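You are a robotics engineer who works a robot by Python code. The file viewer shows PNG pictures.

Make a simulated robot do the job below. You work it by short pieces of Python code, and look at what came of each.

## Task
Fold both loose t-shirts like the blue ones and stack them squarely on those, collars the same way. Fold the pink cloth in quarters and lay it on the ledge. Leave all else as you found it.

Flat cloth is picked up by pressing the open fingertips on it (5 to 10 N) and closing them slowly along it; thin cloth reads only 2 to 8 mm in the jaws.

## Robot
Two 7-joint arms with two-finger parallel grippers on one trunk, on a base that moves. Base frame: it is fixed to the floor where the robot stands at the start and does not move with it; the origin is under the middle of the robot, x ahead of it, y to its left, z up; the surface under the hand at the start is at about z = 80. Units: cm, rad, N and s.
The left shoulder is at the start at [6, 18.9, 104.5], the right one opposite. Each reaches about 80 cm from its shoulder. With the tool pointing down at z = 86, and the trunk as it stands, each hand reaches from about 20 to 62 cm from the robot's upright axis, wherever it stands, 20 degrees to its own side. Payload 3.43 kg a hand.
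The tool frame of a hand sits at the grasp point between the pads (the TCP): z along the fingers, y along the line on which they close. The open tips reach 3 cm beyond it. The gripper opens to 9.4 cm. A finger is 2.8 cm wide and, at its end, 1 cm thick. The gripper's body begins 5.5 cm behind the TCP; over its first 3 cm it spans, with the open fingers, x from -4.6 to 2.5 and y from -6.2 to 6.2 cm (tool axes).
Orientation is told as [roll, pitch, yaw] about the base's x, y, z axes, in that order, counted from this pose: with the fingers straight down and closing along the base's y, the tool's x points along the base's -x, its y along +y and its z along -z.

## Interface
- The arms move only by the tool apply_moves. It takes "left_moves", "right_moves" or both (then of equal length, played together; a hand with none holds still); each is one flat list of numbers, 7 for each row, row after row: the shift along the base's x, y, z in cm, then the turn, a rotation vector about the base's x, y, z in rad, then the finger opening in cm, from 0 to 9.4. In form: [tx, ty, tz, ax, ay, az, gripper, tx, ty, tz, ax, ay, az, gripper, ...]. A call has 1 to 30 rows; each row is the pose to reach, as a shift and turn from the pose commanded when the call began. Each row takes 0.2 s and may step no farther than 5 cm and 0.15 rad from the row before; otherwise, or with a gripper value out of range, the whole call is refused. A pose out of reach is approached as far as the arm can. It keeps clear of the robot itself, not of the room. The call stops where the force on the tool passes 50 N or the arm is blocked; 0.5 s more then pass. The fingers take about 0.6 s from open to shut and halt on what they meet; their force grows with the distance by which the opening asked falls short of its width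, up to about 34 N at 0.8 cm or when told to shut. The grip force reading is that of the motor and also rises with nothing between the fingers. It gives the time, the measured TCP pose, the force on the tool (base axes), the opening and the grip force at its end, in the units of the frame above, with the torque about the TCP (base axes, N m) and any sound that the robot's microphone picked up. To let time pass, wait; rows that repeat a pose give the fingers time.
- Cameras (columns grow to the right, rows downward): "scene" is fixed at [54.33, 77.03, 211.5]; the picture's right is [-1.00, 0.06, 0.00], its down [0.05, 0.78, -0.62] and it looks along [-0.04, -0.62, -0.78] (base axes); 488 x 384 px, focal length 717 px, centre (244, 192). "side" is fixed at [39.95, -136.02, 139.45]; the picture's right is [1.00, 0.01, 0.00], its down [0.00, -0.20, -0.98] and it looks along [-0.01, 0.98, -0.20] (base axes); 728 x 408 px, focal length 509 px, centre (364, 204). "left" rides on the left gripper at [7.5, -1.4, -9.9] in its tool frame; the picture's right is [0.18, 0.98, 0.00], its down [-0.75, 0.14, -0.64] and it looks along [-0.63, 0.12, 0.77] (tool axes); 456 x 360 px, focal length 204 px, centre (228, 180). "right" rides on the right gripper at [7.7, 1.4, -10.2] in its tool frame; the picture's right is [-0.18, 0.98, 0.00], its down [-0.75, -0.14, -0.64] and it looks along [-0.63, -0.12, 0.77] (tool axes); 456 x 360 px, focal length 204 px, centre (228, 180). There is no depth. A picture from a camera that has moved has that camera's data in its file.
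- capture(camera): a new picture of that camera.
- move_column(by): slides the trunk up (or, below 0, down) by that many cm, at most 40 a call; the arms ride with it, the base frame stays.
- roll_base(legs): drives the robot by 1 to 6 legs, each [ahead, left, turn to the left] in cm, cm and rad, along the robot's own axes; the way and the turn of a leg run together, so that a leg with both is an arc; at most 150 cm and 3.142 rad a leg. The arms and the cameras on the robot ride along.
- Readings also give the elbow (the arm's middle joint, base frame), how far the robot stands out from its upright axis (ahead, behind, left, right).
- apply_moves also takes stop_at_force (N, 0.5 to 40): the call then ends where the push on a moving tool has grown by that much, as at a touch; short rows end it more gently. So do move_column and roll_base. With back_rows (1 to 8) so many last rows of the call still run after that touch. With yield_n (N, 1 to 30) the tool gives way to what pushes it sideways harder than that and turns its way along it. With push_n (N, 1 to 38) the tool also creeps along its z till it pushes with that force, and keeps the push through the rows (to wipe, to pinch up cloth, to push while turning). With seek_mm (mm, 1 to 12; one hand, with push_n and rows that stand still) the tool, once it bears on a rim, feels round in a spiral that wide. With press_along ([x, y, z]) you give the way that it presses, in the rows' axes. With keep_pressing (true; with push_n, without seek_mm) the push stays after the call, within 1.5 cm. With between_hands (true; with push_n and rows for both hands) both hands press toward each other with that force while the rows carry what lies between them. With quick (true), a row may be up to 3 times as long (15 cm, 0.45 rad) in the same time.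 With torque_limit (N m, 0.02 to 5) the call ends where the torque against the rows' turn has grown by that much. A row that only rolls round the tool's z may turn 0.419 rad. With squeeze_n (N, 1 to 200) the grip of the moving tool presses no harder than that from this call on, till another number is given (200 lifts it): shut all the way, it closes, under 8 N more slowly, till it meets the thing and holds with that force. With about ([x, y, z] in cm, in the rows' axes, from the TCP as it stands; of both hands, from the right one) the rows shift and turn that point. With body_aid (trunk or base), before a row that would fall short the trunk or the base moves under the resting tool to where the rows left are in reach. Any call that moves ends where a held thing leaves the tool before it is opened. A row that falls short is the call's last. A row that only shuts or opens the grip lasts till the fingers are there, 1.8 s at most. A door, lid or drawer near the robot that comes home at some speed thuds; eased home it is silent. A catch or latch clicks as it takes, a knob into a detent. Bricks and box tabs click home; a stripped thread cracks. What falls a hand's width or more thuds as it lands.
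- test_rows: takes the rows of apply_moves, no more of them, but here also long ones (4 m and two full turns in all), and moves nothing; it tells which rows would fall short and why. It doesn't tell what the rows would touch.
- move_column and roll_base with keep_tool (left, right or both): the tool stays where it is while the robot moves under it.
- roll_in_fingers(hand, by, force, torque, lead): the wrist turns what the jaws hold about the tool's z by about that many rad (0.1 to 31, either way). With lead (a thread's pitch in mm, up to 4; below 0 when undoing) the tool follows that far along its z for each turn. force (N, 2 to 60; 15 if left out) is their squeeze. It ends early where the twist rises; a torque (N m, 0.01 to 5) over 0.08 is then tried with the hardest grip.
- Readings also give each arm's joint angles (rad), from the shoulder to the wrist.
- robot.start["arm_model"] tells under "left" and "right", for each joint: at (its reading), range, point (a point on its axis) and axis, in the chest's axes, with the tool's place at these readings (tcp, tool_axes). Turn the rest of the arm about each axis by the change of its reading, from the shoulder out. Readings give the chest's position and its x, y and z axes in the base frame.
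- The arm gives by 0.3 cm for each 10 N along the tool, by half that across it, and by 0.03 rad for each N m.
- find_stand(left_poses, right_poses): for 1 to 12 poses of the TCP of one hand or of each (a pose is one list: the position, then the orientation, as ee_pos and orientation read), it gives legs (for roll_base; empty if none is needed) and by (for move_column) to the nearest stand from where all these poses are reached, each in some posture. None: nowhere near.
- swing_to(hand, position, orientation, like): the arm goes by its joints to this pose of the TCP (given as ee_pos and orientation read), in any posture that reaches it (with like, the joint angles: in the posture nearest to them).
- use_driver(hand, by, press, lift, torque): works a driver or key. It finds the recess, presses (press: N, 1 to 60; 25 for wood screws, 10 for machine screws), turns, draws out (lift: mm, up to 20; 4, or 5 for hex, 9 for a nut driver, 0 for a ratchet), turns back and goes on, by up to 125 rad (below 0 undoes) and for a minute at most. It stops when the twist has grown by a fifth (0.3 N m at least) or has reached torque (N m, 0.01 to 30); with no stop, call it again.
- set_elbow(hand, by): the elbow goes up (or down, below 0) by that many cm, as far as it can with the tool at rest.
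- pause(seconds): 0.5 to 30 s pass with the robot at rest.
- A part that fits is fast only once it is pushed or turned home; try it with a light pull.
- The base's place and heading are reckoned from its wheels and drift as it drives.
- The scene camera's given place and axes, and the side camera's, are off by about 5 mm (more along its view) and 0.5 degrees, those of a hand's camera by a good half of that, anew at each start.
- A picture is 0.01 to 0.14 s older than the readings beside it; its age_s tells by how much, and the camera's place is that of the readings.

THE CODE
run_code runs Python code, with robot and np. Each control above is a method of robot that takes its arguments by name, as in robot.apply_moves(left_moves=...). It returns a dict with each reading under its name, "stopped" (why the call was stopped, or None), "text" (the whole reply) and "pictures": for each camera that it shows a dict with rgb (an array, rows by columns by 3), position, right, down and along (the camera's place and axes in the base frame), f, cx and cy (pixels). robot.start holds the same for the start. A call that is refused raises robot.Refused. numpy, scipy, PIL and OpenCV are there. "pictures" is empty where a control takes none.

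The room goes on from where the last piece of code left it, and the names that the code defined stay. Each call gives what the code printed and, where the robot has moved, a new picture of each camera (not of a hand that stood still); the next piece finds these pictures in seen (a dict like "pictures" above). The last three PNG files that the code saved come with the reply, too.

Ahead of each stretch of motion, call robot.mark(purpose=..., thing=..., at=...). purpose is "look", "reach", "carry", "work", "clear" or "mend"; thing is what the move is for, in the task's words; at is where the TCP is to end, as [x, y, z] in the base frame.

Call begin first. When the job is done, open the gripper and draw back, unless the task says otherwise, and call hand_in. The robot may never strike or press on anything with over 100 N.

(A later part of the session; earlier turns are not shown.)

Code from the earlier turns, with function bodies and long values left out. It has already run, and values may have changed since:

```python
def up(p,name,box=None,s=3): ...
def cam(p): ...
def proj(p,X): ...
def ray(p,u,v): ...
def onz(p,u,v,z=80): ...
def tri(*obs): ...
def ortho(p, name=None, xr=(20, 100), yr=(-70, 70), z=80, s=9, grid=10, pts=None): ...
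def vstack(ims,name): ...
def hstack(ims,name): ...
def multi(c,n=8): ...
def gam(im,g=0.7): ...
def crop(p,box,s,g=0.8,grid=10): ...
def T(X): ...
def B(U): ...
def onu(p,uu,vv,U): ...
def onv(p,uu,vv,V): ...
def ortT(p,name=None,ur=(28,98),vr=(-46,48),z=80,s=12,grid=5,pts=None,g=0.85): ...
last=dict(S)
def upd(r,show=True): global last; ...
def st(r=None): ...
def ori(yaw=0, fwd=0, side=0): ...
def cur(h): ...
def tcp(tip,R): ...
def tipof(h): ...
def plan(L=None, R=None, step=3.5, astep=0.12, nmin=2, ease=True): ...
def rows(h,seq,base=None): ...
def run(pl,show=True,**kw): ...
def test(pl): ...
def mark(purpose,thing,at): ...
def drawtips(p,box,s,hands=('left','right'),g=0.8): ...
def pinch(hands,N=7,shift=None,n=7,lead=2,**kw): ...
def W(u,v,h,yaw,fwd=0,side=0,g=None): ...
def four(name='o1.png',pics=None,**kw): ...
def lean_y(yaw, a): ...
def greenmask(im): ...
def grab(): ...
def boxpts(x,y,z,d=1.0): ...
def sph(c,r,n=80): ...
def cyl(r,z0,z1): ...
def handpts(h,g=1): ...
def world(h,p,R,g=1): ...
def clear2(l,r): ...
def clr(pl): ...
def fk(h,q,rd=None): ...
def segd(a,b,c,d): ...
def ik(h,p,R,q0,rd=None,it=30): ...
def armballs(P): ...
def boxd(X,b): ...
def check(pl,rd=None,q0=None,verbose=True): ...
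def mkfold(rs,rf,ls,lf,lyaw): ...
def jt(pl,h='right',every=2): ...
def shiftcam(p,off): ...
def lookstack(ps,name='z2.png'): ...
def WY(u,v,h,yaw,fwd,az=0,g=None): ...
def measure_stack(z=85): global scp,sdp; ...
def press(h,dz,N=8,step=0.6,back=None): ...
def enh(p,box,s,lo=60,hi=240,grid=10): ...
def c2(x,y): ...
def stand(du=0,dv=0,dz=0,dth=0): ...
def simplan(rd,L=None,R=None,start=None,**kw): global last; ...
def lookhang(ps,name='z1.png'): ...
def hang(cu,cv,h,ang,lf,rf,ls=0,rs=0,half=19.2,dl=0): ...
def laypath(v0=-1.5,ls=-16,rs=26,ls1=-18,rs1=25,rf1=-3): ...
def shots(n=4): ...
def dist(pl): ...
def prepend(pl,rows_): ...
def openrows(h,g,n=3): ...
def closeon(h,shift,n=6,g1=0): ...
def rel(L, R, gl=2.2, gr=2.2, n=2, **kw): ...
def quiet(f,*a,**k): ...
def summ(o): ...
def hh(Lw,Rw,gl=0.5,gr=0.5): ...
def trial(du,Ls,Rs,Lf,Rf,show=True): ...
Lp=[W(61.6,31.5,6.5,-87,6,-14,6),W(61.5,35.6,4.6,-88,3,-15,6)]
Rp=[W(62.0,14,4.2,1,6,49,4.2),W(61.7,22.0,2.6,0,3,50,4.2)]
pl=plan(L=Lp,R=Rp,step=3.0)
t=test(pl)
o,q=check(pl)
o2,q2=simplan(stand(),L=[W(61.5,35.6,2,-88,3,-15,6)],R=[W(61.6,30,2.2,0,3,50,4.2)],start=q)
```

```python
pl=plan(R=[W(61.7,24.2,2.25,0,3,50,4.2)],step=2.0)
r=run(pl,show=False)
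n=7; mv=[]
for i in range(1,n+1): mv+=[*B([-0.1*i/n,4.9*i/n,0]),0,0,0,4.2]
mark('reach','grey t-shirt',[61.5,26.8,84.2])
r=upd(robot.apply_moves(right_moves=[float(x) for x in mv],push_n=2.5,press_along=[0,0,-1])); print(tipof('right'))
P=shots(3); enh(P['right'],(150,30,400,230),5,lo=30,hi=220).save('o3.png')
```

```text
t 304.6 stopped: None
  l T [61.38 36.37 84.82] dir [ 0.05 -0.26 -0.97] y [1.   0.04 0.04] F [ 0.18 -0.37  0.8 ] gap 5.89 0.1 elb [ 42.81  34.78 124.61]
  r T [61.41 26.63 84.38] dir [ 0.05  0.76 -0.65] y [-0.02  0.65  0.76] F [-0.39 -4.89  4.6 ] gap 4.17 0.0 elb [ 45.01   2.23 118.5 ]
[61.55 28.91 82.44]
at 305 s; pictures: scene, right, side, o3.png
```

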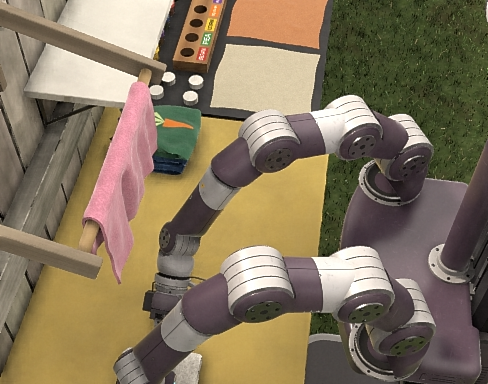

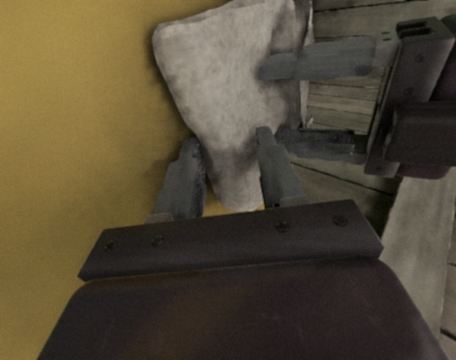

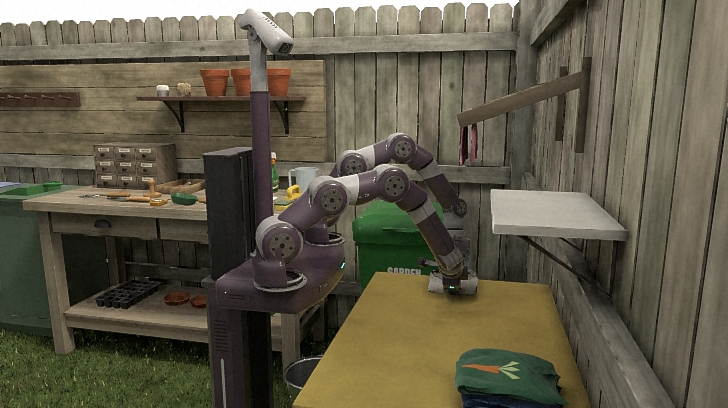

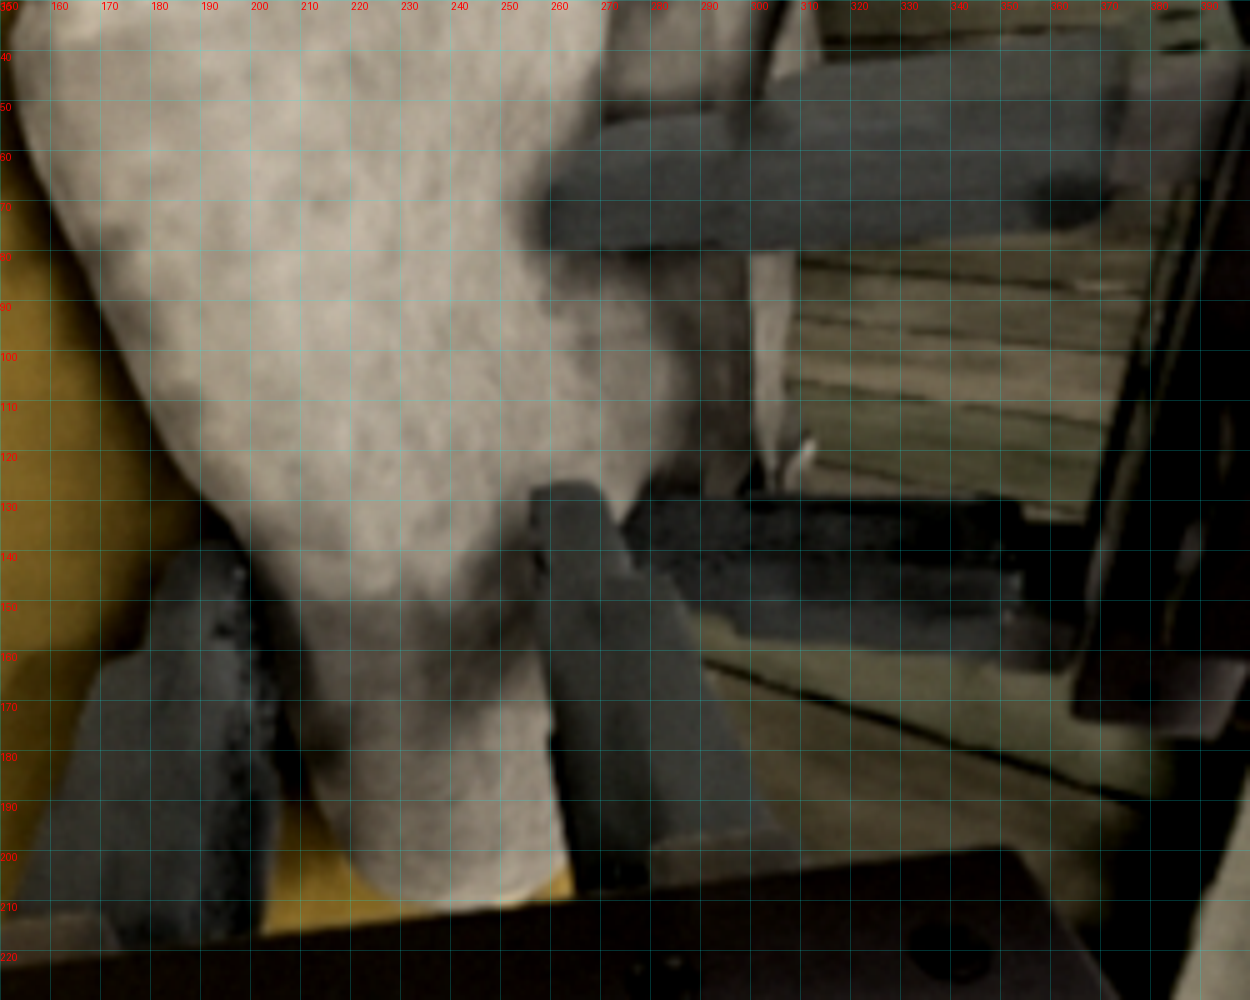

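```python
r=closeon('right',[0,1.5,-0.2],n=7); print(tipof('right'))
P=shots(3); enh(P['right'],(130,30,400,230),4.5,lo=30,hi=220).save('o3.png')
```

```text
t 306.8 stopped: None
  l T [61.4  36.42 84.8 ] dir [ 0.05 -0.26 -0.97] y [1.   0.04 0.04] F [-0.13 -0.34  0.8 ] gap 5.89 0.0 elb [ 42.69  34.75 124.6 ]
  r T [61.46 28.27 84.07] dir [ 0.04  0.77 -0.64] y [-0.02  0.64  0.77] F [-0.09 -0.53 -0.4 ] gap 0.7 7.4 elb [ 44.94   3.05 117.8 ]
[61.58 30.57 82.15]
at 307 s; pictures: scene, right, side, o3.png
```

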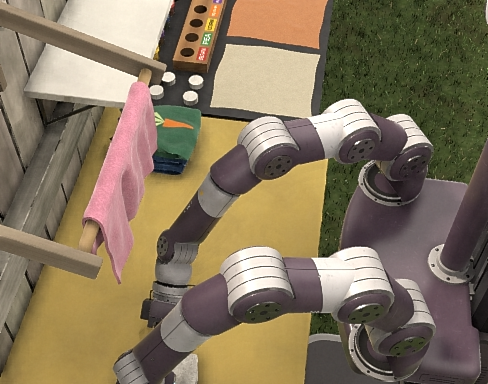

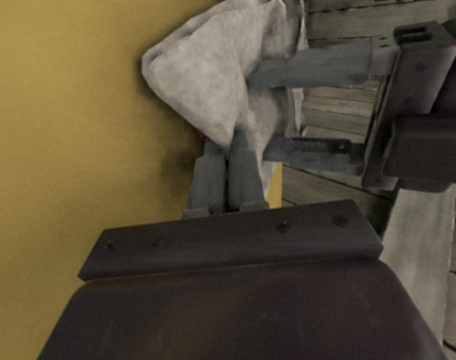

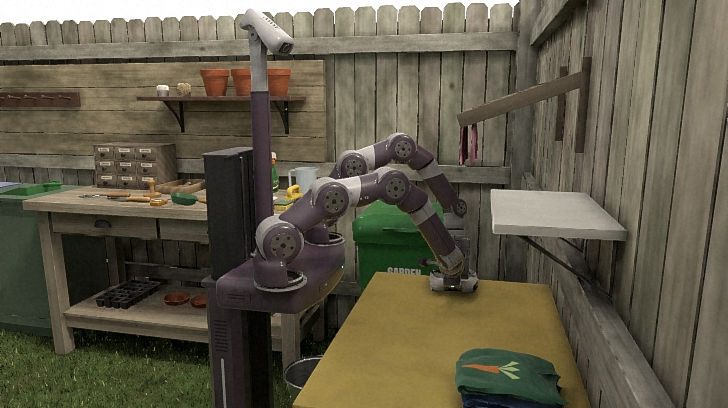

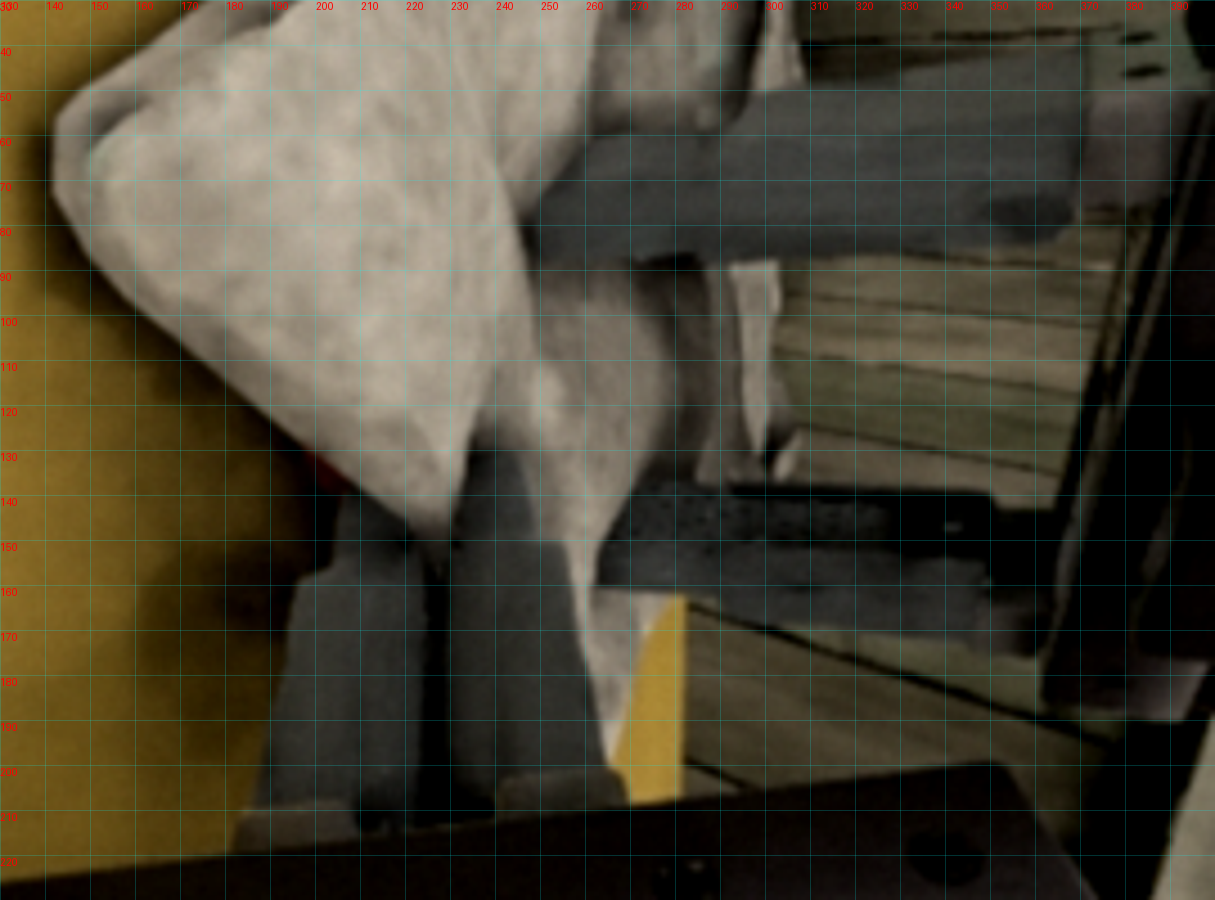

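```python
Lp=[W(61.5,35.7,2.05,-88,3,-15,6),W(61.5,36.2,1.95,-88,3,-15,6),W(61.5,36.8,1.6,-88,3,-15,6),W(61.5,37.2,1.6,-88,3,-15,6)]
Rp=[W(61.6,29.8,2.1,0,3,50),W(61.6,26.5,2.1,0,3,50),W(61.7,22.5,2.1,0,3,50),W(61.7,19.5,2.1,0,3,50)]
pl=plan(L=Lp,R=Rp,step=1.4)
t=test(pl);o,q=check(pl)
if 'every row is in reach' in t['text']:
    mark('work','grey t-shirt hem',[61.6,17.2,84.1])
    r=run(pl)
    P=shots(4); enh(P['left'],(40,20,420,230),3.5,lo=30,hi=220).save('o2.png'); four(pics=P,ur=(48,76),vr=(5,45),z=82,s=16)
```

```text
9 rows: every row is in reach
{'arm-arm': (11.1, 0), 'hand-hand': (3.9, 0), 'ikerr': (0.0, 7), 'lowest': (1.2, 6), 'chest': (20.9, 2), 'ledge': (12.8, 8), 'pink': (5.8, 0), 'rail': (12.4, 0), 'fence': (24.4, 6)} of 9
t 308.9 stopped: None
  l T [61.34 37.93 84.47] dir [ 0.05 -0.26 -0.96] y [1.   0.04 0.04] F [ 0.03 -0.61 -0.8 ] gap 5.89 0.1 elb [ 42.79  35.7  124.2 ]
  r T [61.59 17.2  84.2 ] dir [ 0.05  0.76 -0.64] y [-0.03  0.65  0.76] F [-0.13  0.59 -1.  ] gap 0.7 6.4 elb [ 46.08  -3.29 120.3 ]
at 309 s; pictures: scene, right, left, side, o2.png, o1.png
```

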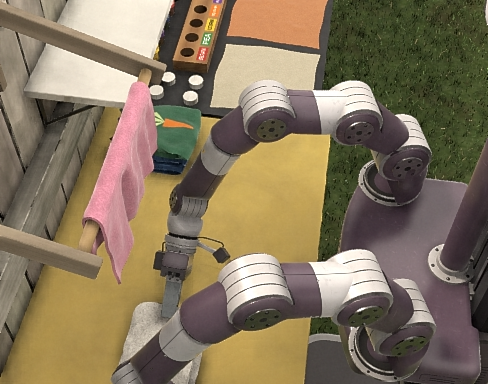

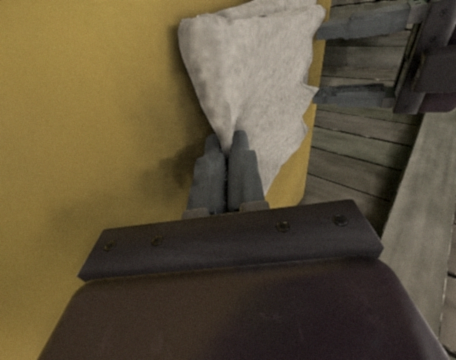

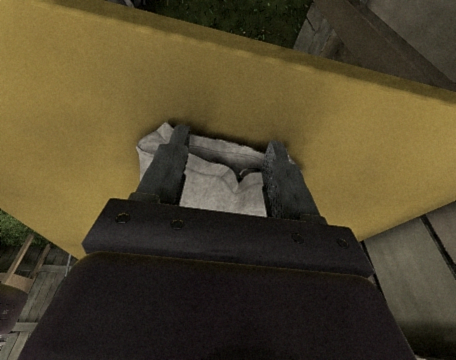

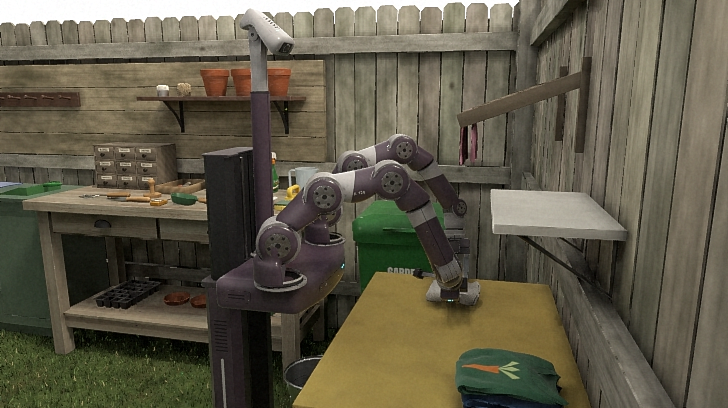

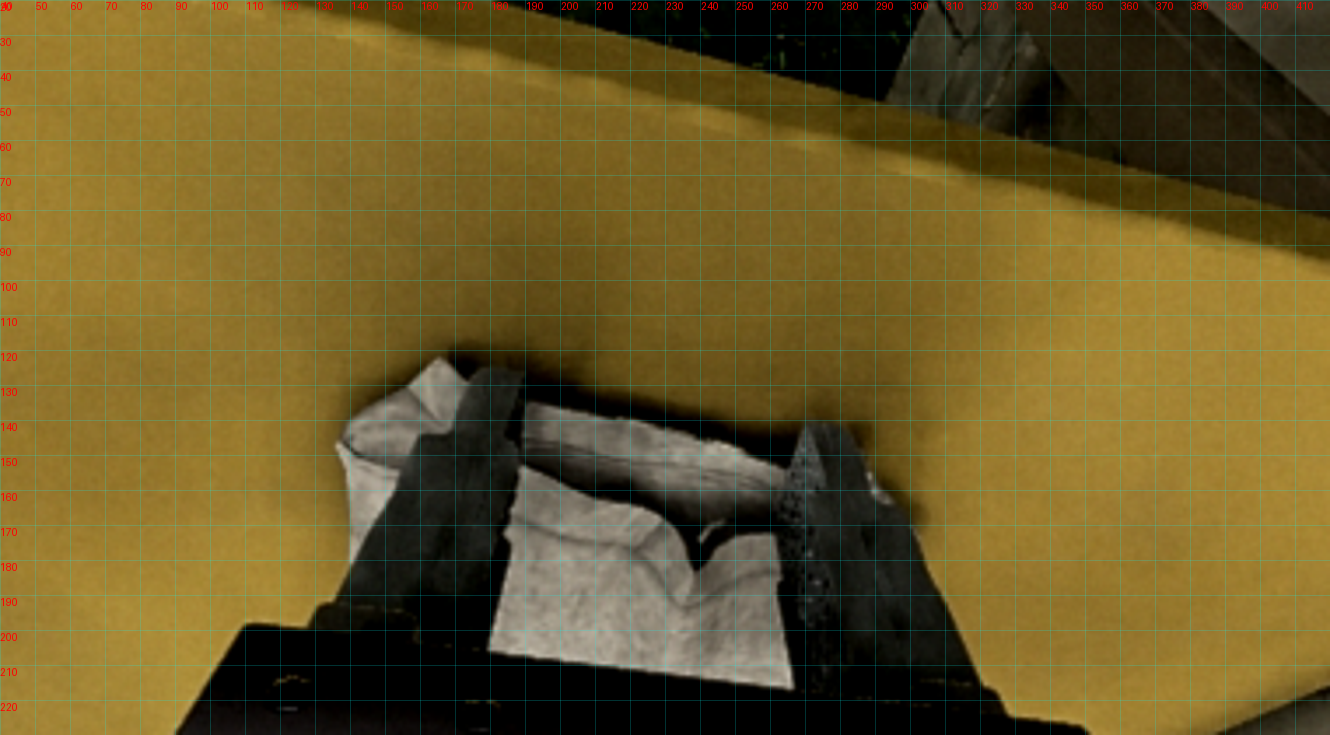

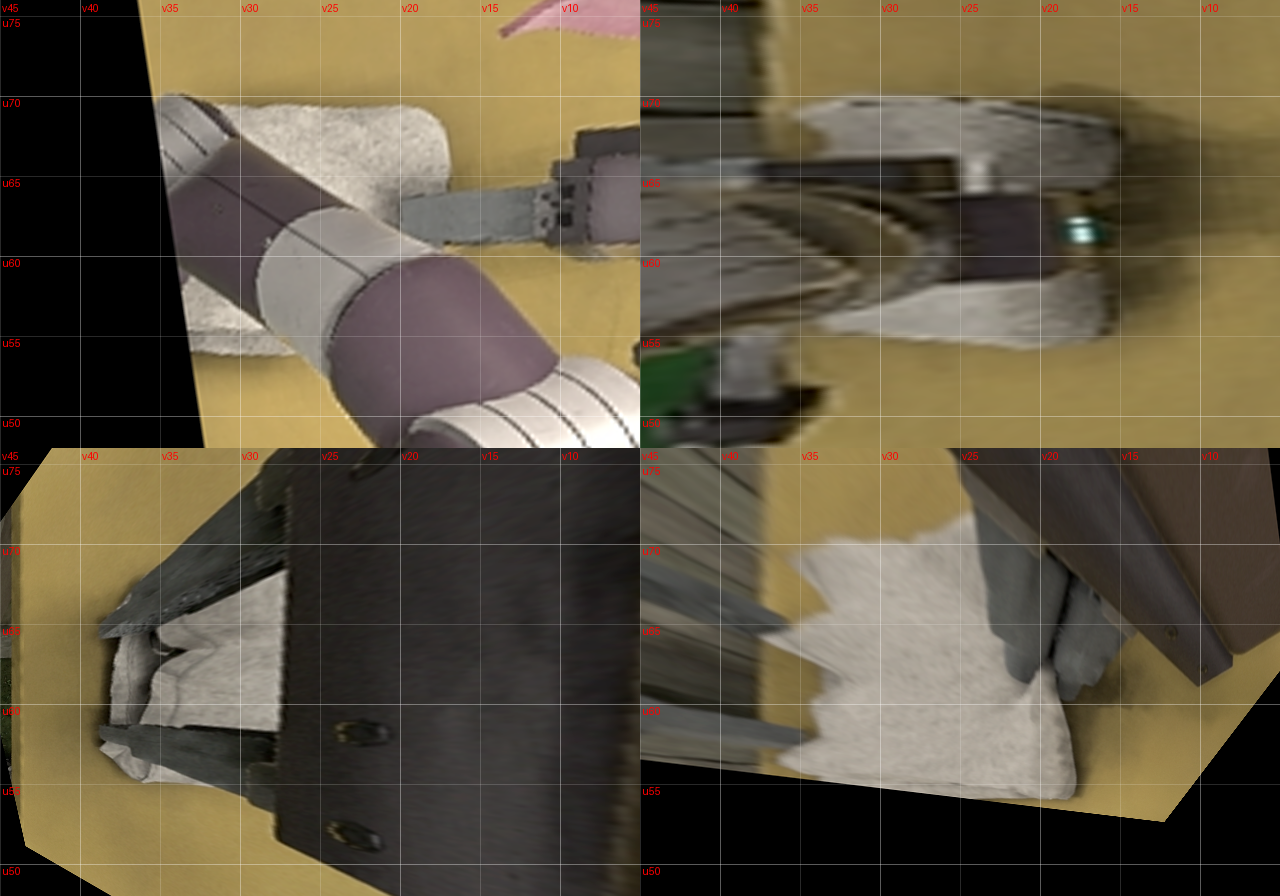

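```python
print(last['right_joint angles'])
Lp=[W(61,39,6,-88,5,-16,5),W(57,41,10,-75,8,-15,4),W(52,42,12,-55,10,-12,3.5),W(48,42,13,-40,10,-10,3),W(47.5,42,13,-38,10,-10,3)]
Rp=[W(61.7,20.3,7,0,10,48),W(61.5,20.0,14,8,24,45),W(62,15,21,35,38,37),W(65,2,23.5,78,56,20),W(69,-7,25.3,88,70,8)]
pl=plan(L=Lp,R=Rp,step=3.0,astep=0.11)
t=test(pl);o,q=check(pl); jt(pl,'right',2)
for k in ('hand-hand','arm-arm','pink','ledge','chest'): print('  ',k,np.round(o[k],1))
Rq=[WY(76,-20,25.6,90,78,3),WY(81.5,-25,25.4,90,80,3),WY(82,-25,19,90,74,3),WY(75,-26,18,90,68,3),WY(68.6,-27,9,90,62,2)]
o2,q2=simplan(stand(),R=Rq,start=q); print(q2['right'].round(2),np.round(o2['ledge'],1),np.round(o2['ikerr'],1))
```

```text
[-0.318, 0.77, 0.396, 1.52, -1.604, -0.789, 2.112]
25 rows: every row is in reach
{'arm-arm': (22.0, 0), 'hand-hand': (15.7, 0), 'ikerr': (0.0, 16), 'lowest': (2.4, 0), 'chest': (14.5, 24), 'ledge': (8.2, 24), 'pink': (6.5, 0), 'rail': (12.2, 1), 'fence': (21.0, 24)} of 25
0 [-0.33  0.73  0.4   1.55 -1.58 -0.76  2.1 ] 0.0 [ 45.  -3. 121.]
2 [-0.39  0.51  0.44  1.67 -1.44 -0.64  1.97] 0.0 [ 41.  -3. 126.]
4 [-0.44  0.3   0.52  1.75 -1.24 -0.53  1.71] 0.0 [ 37.  -4. 129.]
6 [-0.47  0.17  0.55  1.77 -1.2  -0.42  1.53] 0.0 [ 35.  -5. 131.]
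8 [-0.47  0.04  0.6   1.79 -1.18 -0.34  1.34] 0.0 [ 32.  -6. 132.]
10 [-0.45 -0.12  0.74  1.76 -1.1  -0.29  1.07] 0.0 [ 30.  -7. 132.]
12 [-0.44 -0.23  0.84  1.73 -1.1  -0.21  0.87] 0.0 [ 28.  -8. 132.]
14 [-0.42 -0.31  0.91  1.72 -0.97 -0.15  0.55] 0.0 [ 27.  -9. 132.]
16 [-0.39 -0.31  0.86  1.8  -0.49 -0.16 -0.15] 0.0 [ 26.  -9. 133.]
18 [-0.33 -0.31  0.82  1.87 -0.25 -0.23 -0.63] 0.0 [ 26. -10. 133.]
20 [-0.25 -0.31  0.8   1.93 -0.16 -0.33 -0.94] 0.0 [ 26. -10. 133.]
22 [-0.17 -0.31  0.83  1.93 -0.04 -0.46 -1.25] 0.0 [ 27. -11. 133.]
24 [-0.08 -0.29  0.87  1.9  -0.05 -0.57 -1.39] 0.0 [ 28. -11. 132.]
   hand-hand [15.7 16.2 17.1 18.  18.8 19.2 20.  21.  22.2 23.5 24.6 25.7 26.4 27.1 28.1 29.1 30.3 31.7 33.3 35.  36.5 38.2 40.3 42.3 43.4]
   arm-arm [22.  22.5 22.9 23.3 23.6 23.8 24.1 24.3 24.3 24.4 24.5 24.5 24.5 24.6 24.8 25.1 25.4 25.8 26.3 26.8 26.8 26.8 26.8 26.8 26.8]
   pink [ 6.5  6.9  7.8  8.9 10.   9.6  9.2  9.   8.8  8.2  7.8  7.6  7.5  7.5  7.6  7.8  8.1  8.5  9.   9.7 10.5 11.4 12.6 14.2 15. ]
   ledge [12.9 13.4 14.  14.8 15.4 15.7 16.  16.2 16.5 15.7 15.1 14.8 14.4 14.1 13.6 13.1 12.5 11.9 11.3 10.7 10.3  9.8  9.1  8.5  8.2]
   chest [20.6 19.7 18.8 17.9 17.3 17.1 17.2 17.3 17.5 17.7 17.8 18.1 17.6 17.1 16.7 16.3 15.9 15.6 15.3 15.1 14.9 14.8 14.6 14.6 14.5]
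{'arm-arm': (25.9, 2), 'hand-hand': (44.9, 0), 'ikerr': (0.0, 2), 'lowest': (8.0, 14), 'chest': (16.0, 14), 'ledge': (4.0, 6), 'pink': (16.3, 0), 'rail': (20.6, 0), 'fence': (8.1, 8)} of 15
[ 0.53  0.2   0.98  1.62 -0.72 -0.8  -1.31] [ 7.9  7.   6.1  5.1  4.5  4.2  4.   6.3  9.   9.3 10.2 12.4 15.4 18.5 20.1] [0. 0. 0. 0. 0. 0. 0. 0. 0. 0. 0. 0. 0. 0. 0.]
at 309 s; pictures: scene, side
```

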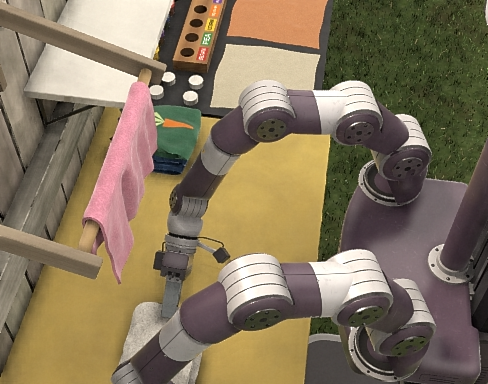

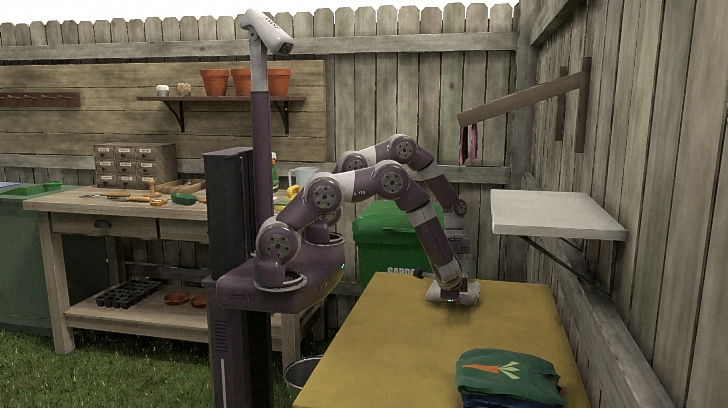

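```python
if 'every row is in reach' in t['text']:
    mark('carry','grey t-shirt',[66.2,-7.3,106.4])
    r=run(pl)
    P=shots(4); enh(P['side'],(420,200,560,400),5,lo=20,hi=220).save('o2.png'); enh(P['scene'],(90,70,270,250),6,lo=30,hi=240).save('o3.png')
```

```text
t 314.7 stopped: None
  l T [46.99 42.54 96.09] dir [ 0.17 -0.17 -0.97] y [ 0.62  0.78 -0.03] F [-0.04 -0.31 -0.9 ] gap 3.08 0.2 elb [ 28.35  32.91 134.81]
  r T [ 66.1   -7.36 106.42] dir [ 0.93  0.11 -0.34] y [-0.35  0.11 -0.93] F [ 0.34  0.79 -0.7 ] gap 0.66 5.4 elb [ 27.54 -11.2  132.59]
at 317 s; pictures: scene, right, left, side, o2.png, o3.png
```

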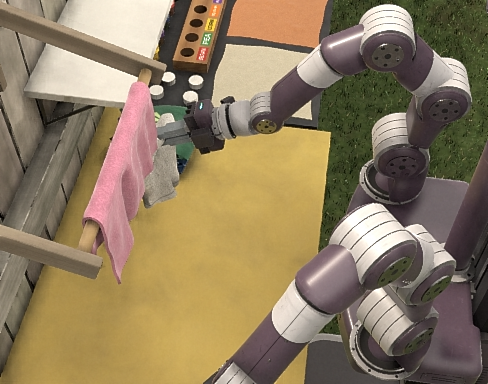

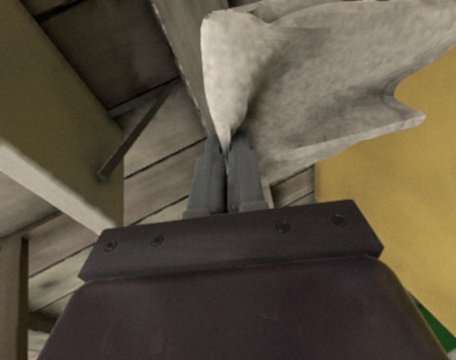

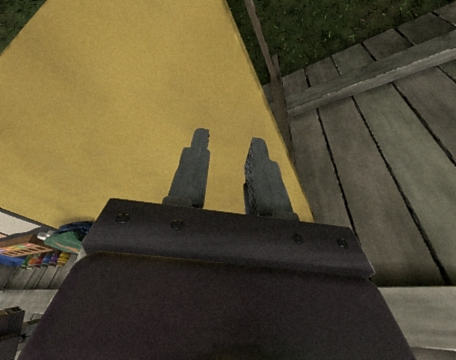

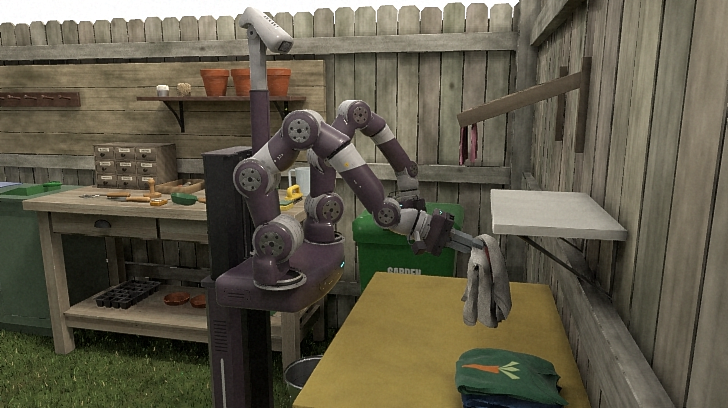

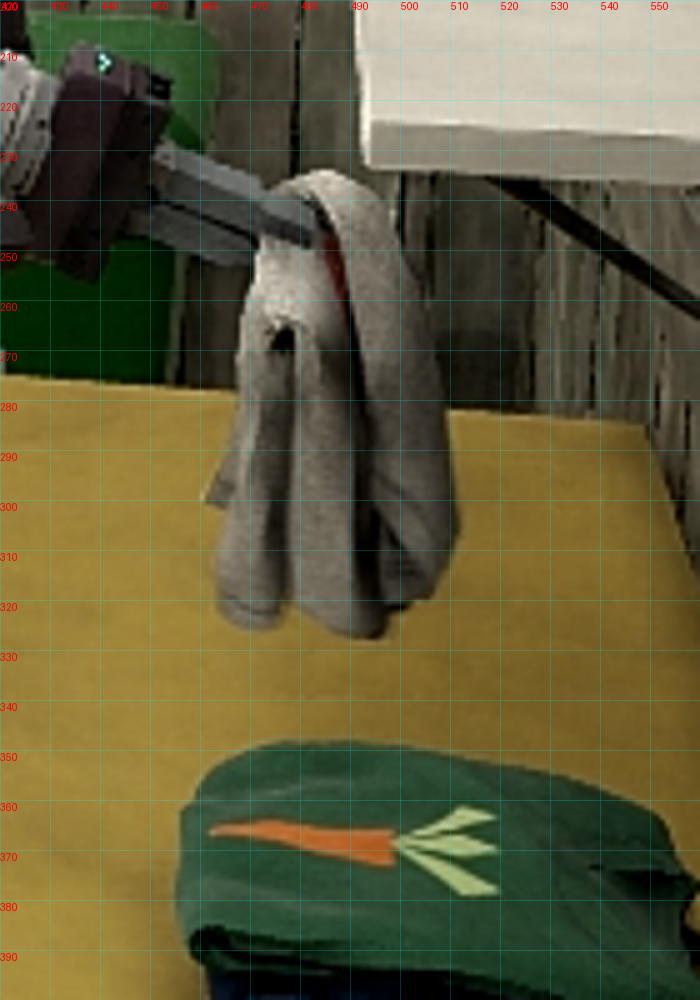

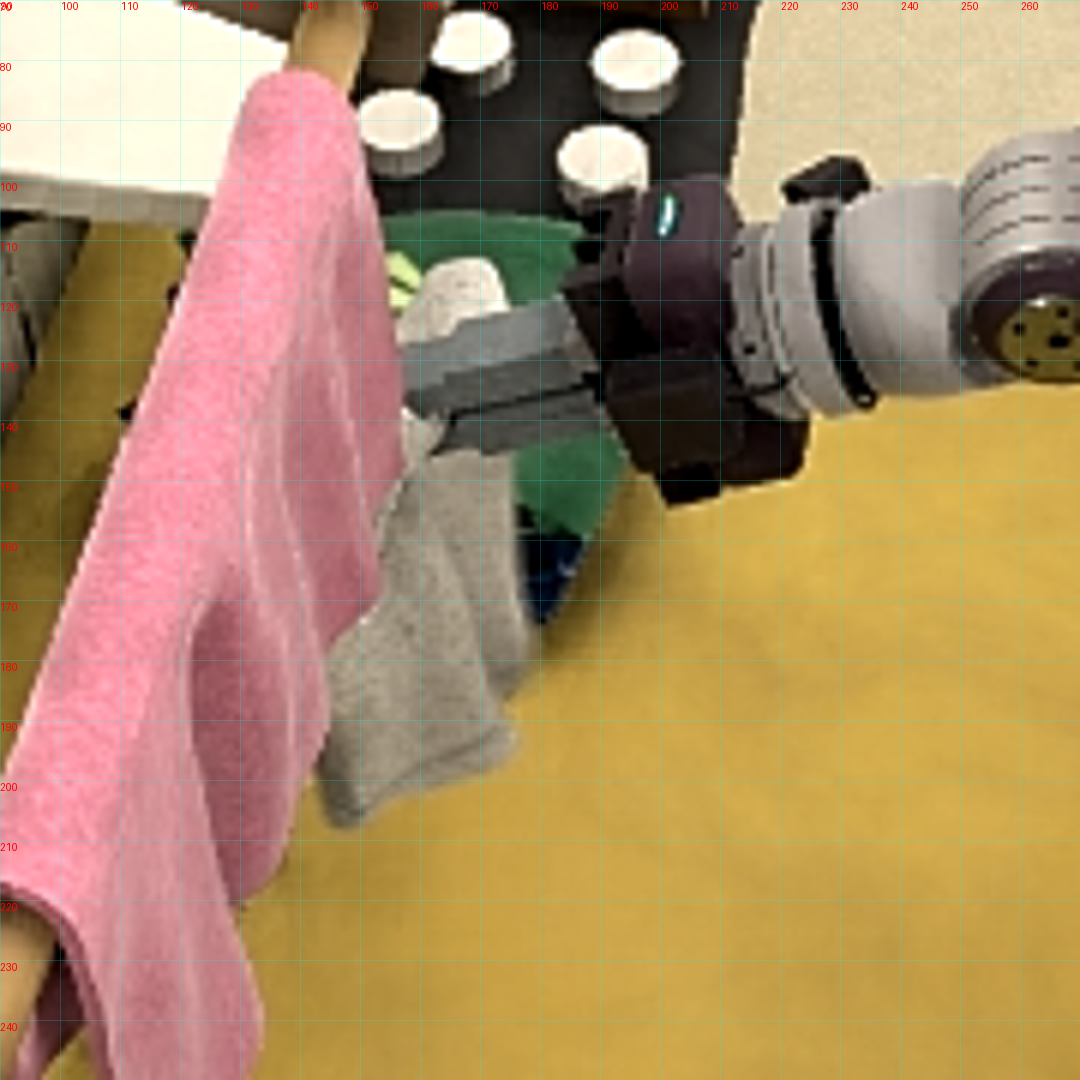

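```python
S,C,Rc=P['side'],P['scene'],P['right']
for px in [(495,327),(470,325),(461,300),(511,305),(503,319),(476,264)]:
    print(px,[T(onv(S,*px,v)).round(1) if False else None for v in ()], end=' ')
    o,w=ray(S,*px); o=T(o); w=T(w)
    print([(o+w*(v-o[1])/w[1]).round(1).tolist() for v in (-14,-7,0)])
for a,b in [((461,300),(175,194)),((483,305),(148,207))]:
    X,e=tri((S,*a),(C,*b)); print(T(X).round(1),e)
for a,b in [((425,117),(175,194)),((392,95),(178,178))]:
    X,e=tri((Rc,*a),(C,*b)); print(T(X).round(1),e)
enh(Rc,(180,0,456,200),4.5,lo=20,hi=220).save('o1.png')
```

```text
(495, 327) [] [[73.0, -14.0, 89.4], [73.3, -7.0, 86.2], [73.6, 0.0, 83.0]]
(470, 325) [] [[67.5, -14.0, 89.3], [67.5, -7.0, 86.1], [67.5, 0.0, 82.9]]
(461, 300) [] [[65.3, -14.0, 95.1], [65.1, -7.0, 92.3], [65.0, 0.0, 89.5]]
(511, 305) [] [[76.1, -14.0, 94.9], [76.6, -7.0, 92.1], [77.2, 0.0, 89.3]]
(503, 319) [] [[74.6, -14.0, 91.5], [75.0, -7.0, 88.4], [75.5, -0.0, 85.4]]
(476, 264) [] [[68.2, -14.0, 103.8], [68.2, -7.0, 101.5], [68.3, 0.0, 99.2]]
[65.1 -4.5 91.3] [0.04, 0.04]
[70.5 -1.7 89.3] [0.11, 0.11]
[65.1 -4.4 91.5] [0.02, 0.02]
[65.3 -7.  94.2] [0.59, 0.59]
at 317 s; pictures: o1.png
```

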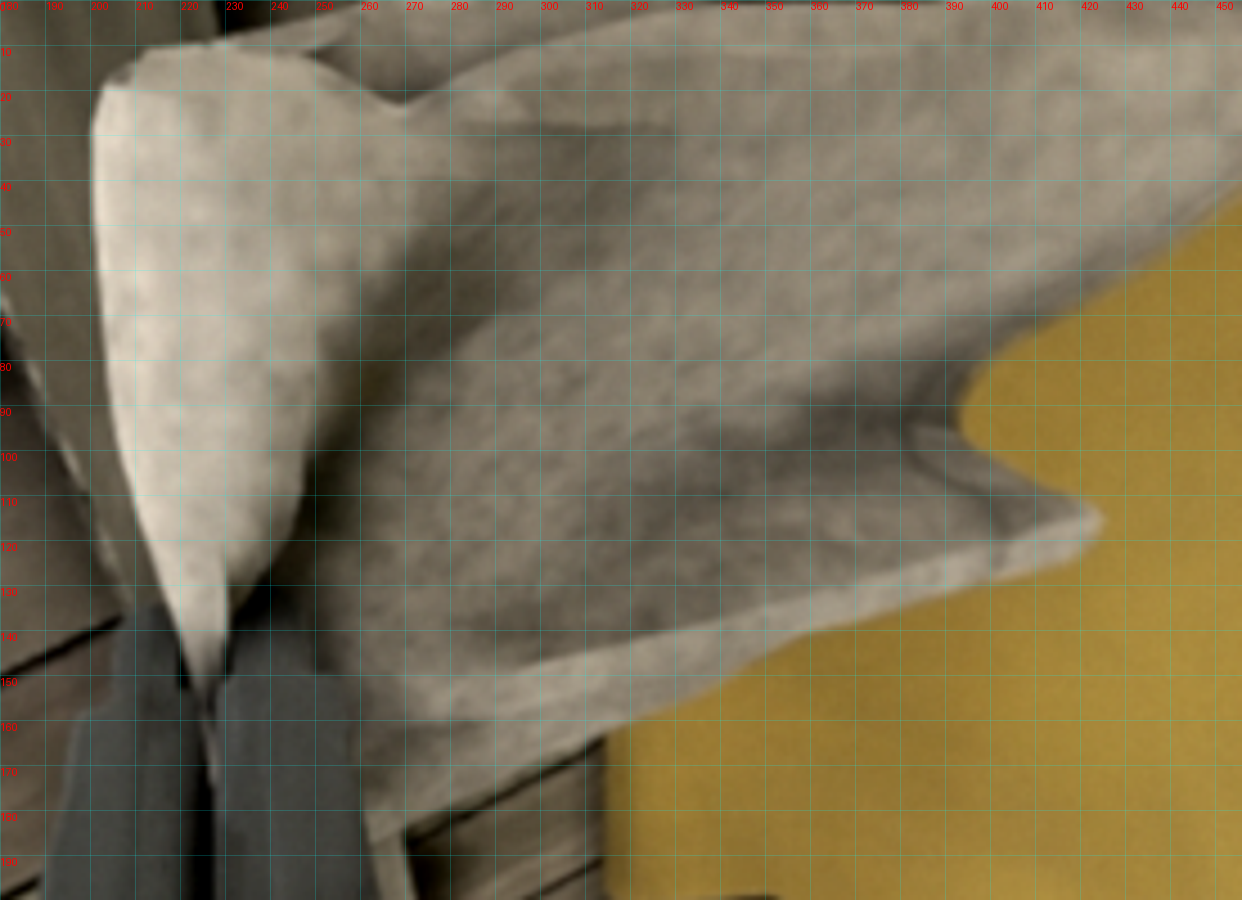

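```python
Rq=[WY(75,-17,25.8,90,78,3),WY(81.5,-24,25.4,90,82,2),WY(84.6,-26.5,24.4,90,82,2)]
pl=plan(R=Rq,step=2.4,astep=0.1)
t=test(pl);o,q=check(pl); print(np.round(o['ledge'],1))
if 'every row is in reach' in t['text'] and min(o['ledge'])>3:
    mark('carry','grey t-shirt',[81.6,-26.6,104.9])
    r=run(pl)
    P=shots(4); enh(P['side'],(450,230,620,408),6,lo=10,hi=200).save('o2.png'); enh(P['right'],(150,0,456,240),4,lo=10,hi=200).save('o3.png')
```

```text
12 rows: every row is in reach
{'arm-arm': (25.8, 4), 'hand-hand': (44.4, 0), 'ikerr': (0.0, 0), 'lowest': (20.7, 11), 'chest': (19.4, 0), 'ledge': (4.4, 7), 'pink': (15.8, 0), 'rail': (20.3, 0), 'fence': (5.7, 11)} of 12
[7.9 7.2 6.4 5.7 5.  4.6 4.4 4.4 4.5 4.6 5.1 5.4]
t 319.4 stopped: None
  l T [47.   42.49 96.11] dir [ 0.17 -0.17 -0.97] y [ 0.62  0.78 -0.03] F [-0.07 -0.63 -0.9 ] gap 3.08 0.1 elb [ 28.26  32.92 134.68]
  r T [ 81.64 -26.63 104.91] dir [ 0.99  0.04 -0.14] y [-0.14 -0.01 -0.99] F [-0.5   0.41  0.  ] gap 0.66 5.4 elb [ 41.58 -19.96 125.2 ]
at 320 s; pictures: scene, right, side, o2.png, o3.png
```

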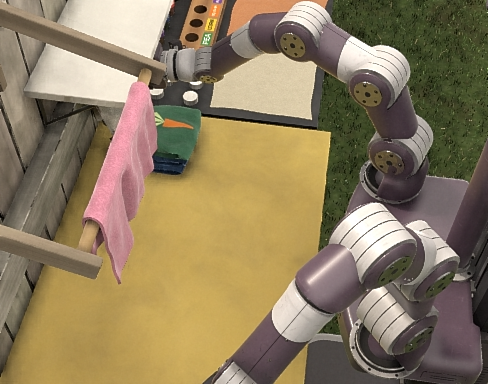

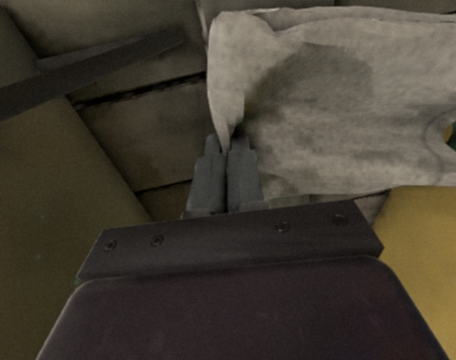

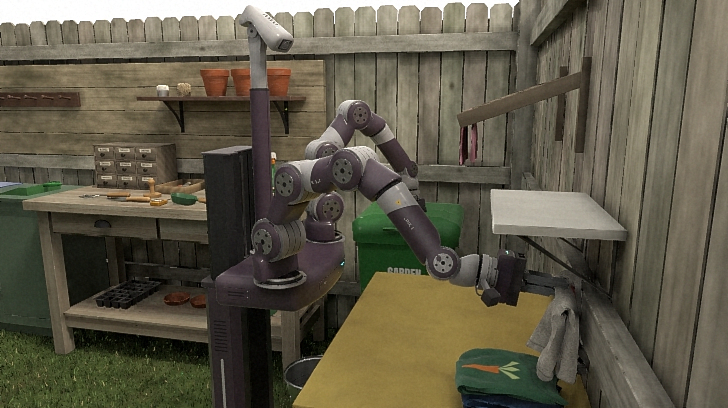

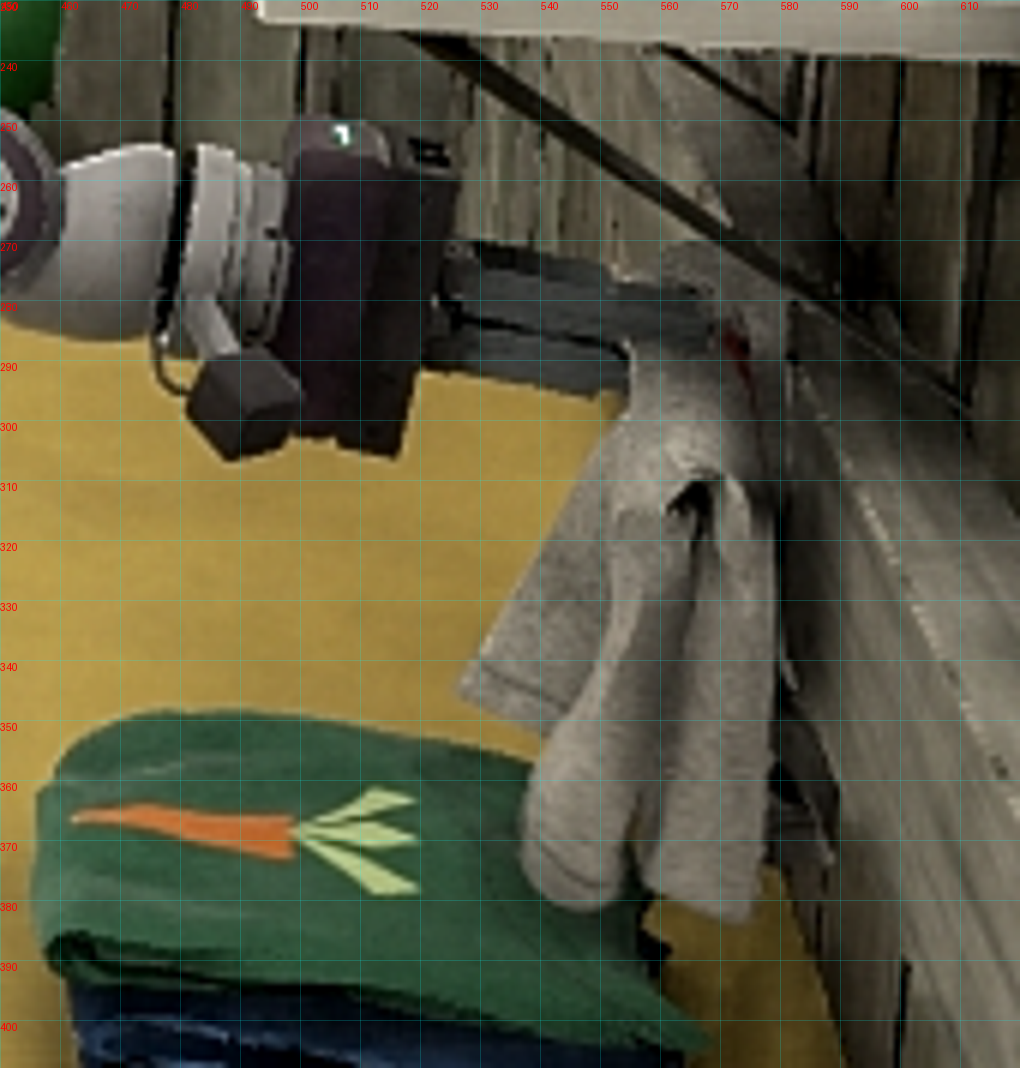

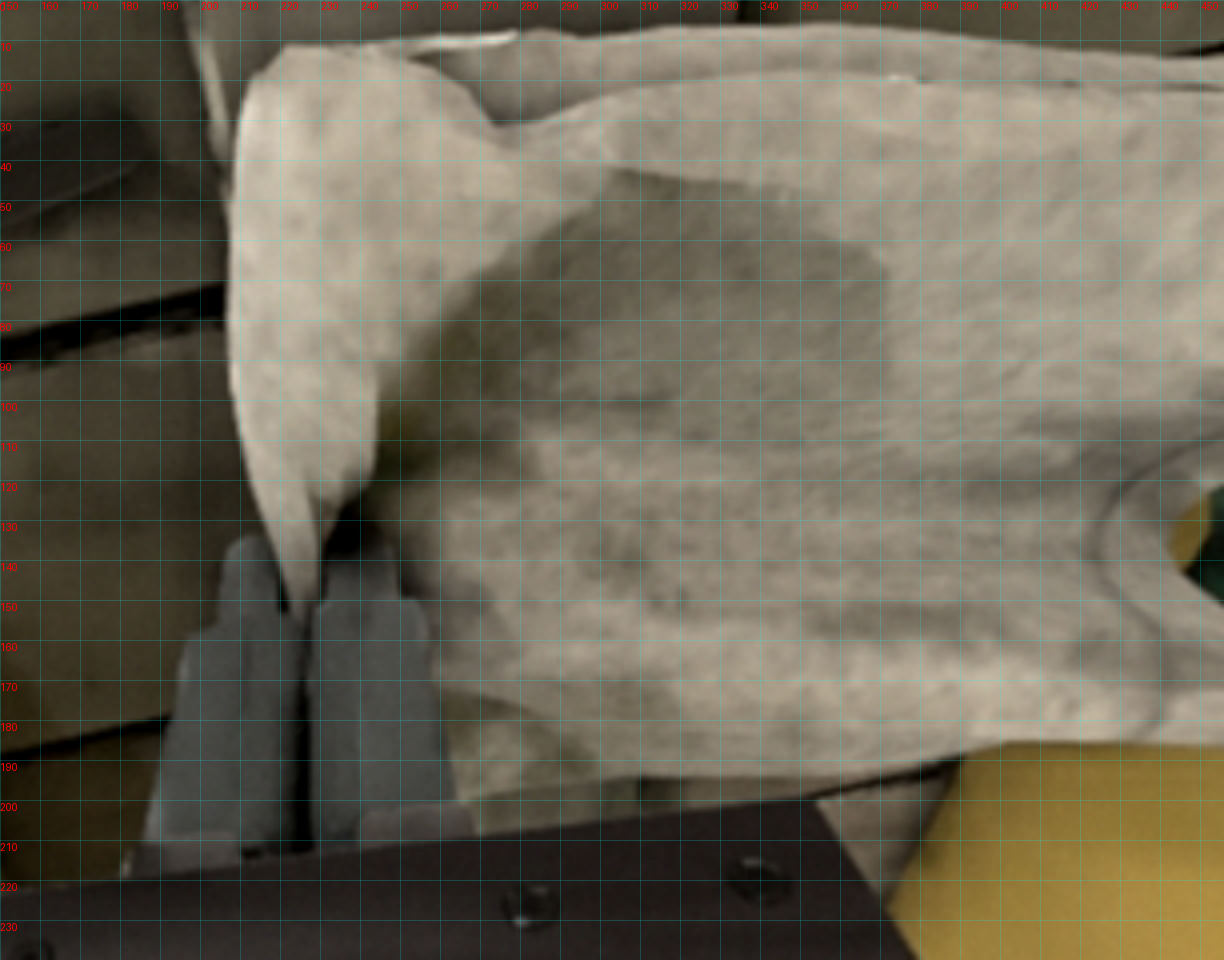

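```python
Rq=[WY(84.4,-26.5,21.9,90,79,2),WY(82.4,-26.5,19.8,90,75,2),WY(78.8,-26.5,17.9,90,71,2),WY(75.4,-26.6,15.6,90,68,2)]
pl=plan(R=Rq,step=1.7,astep=0.1)
t=test(pl);o,q=check(pl)
if 'every row is in reach' in t['text'] and min(o['ledge'])>3:
    mark('carry','grey t-shirt',[72.6,-26.7,96.8])
    r=run(pl)
    P=shots(4); enh(P['side'],(440,270,610,408),7,lo=10,hi=200).save('o2.png'); enh(P['right'],(150,0,456,240),4,lo=10,hi=200).save('o3.png'); enh(P['scene'],(80,70,230,200),7,lo=20,hi=230).save('o1.png')
```

```text
9 rows: every row is in reach
{'arm-arm': (26.8, 1), 'hand-hand': (61.4, 8), 'ikerr': (0.0, 6), 'lowest': (14.2, 8), 'chest': (21.9, 8), 'ledge': (6.1, 0), 'pink': (29.3, 1), 'rail': (25.2, 1), 'fence': (5.7, 0)} of 9
t 323.0 stopped: None
  l T [47.05 42.49 96.09] dir [ 0.17 -0.17 -0.97] y [ 0.62  0.78 -0.03] F [-0.09 -0.53 -0.9 ] gap 3.08 0.1 elb [ 28.36  32.93 134.7 ]
  r T [ 72.7  -26.58  96.79] dir [ 0.93  0.02 -0.37] y [-0.37 -0.01 -0.93] F [ 0.17  0.65 -0.5 ] gap 0.66 5.7 elb [ 38.77 -20.25 126.41]
at 323 s; pictures: scene, right, side, o2.png, o3.png, o1.png
```

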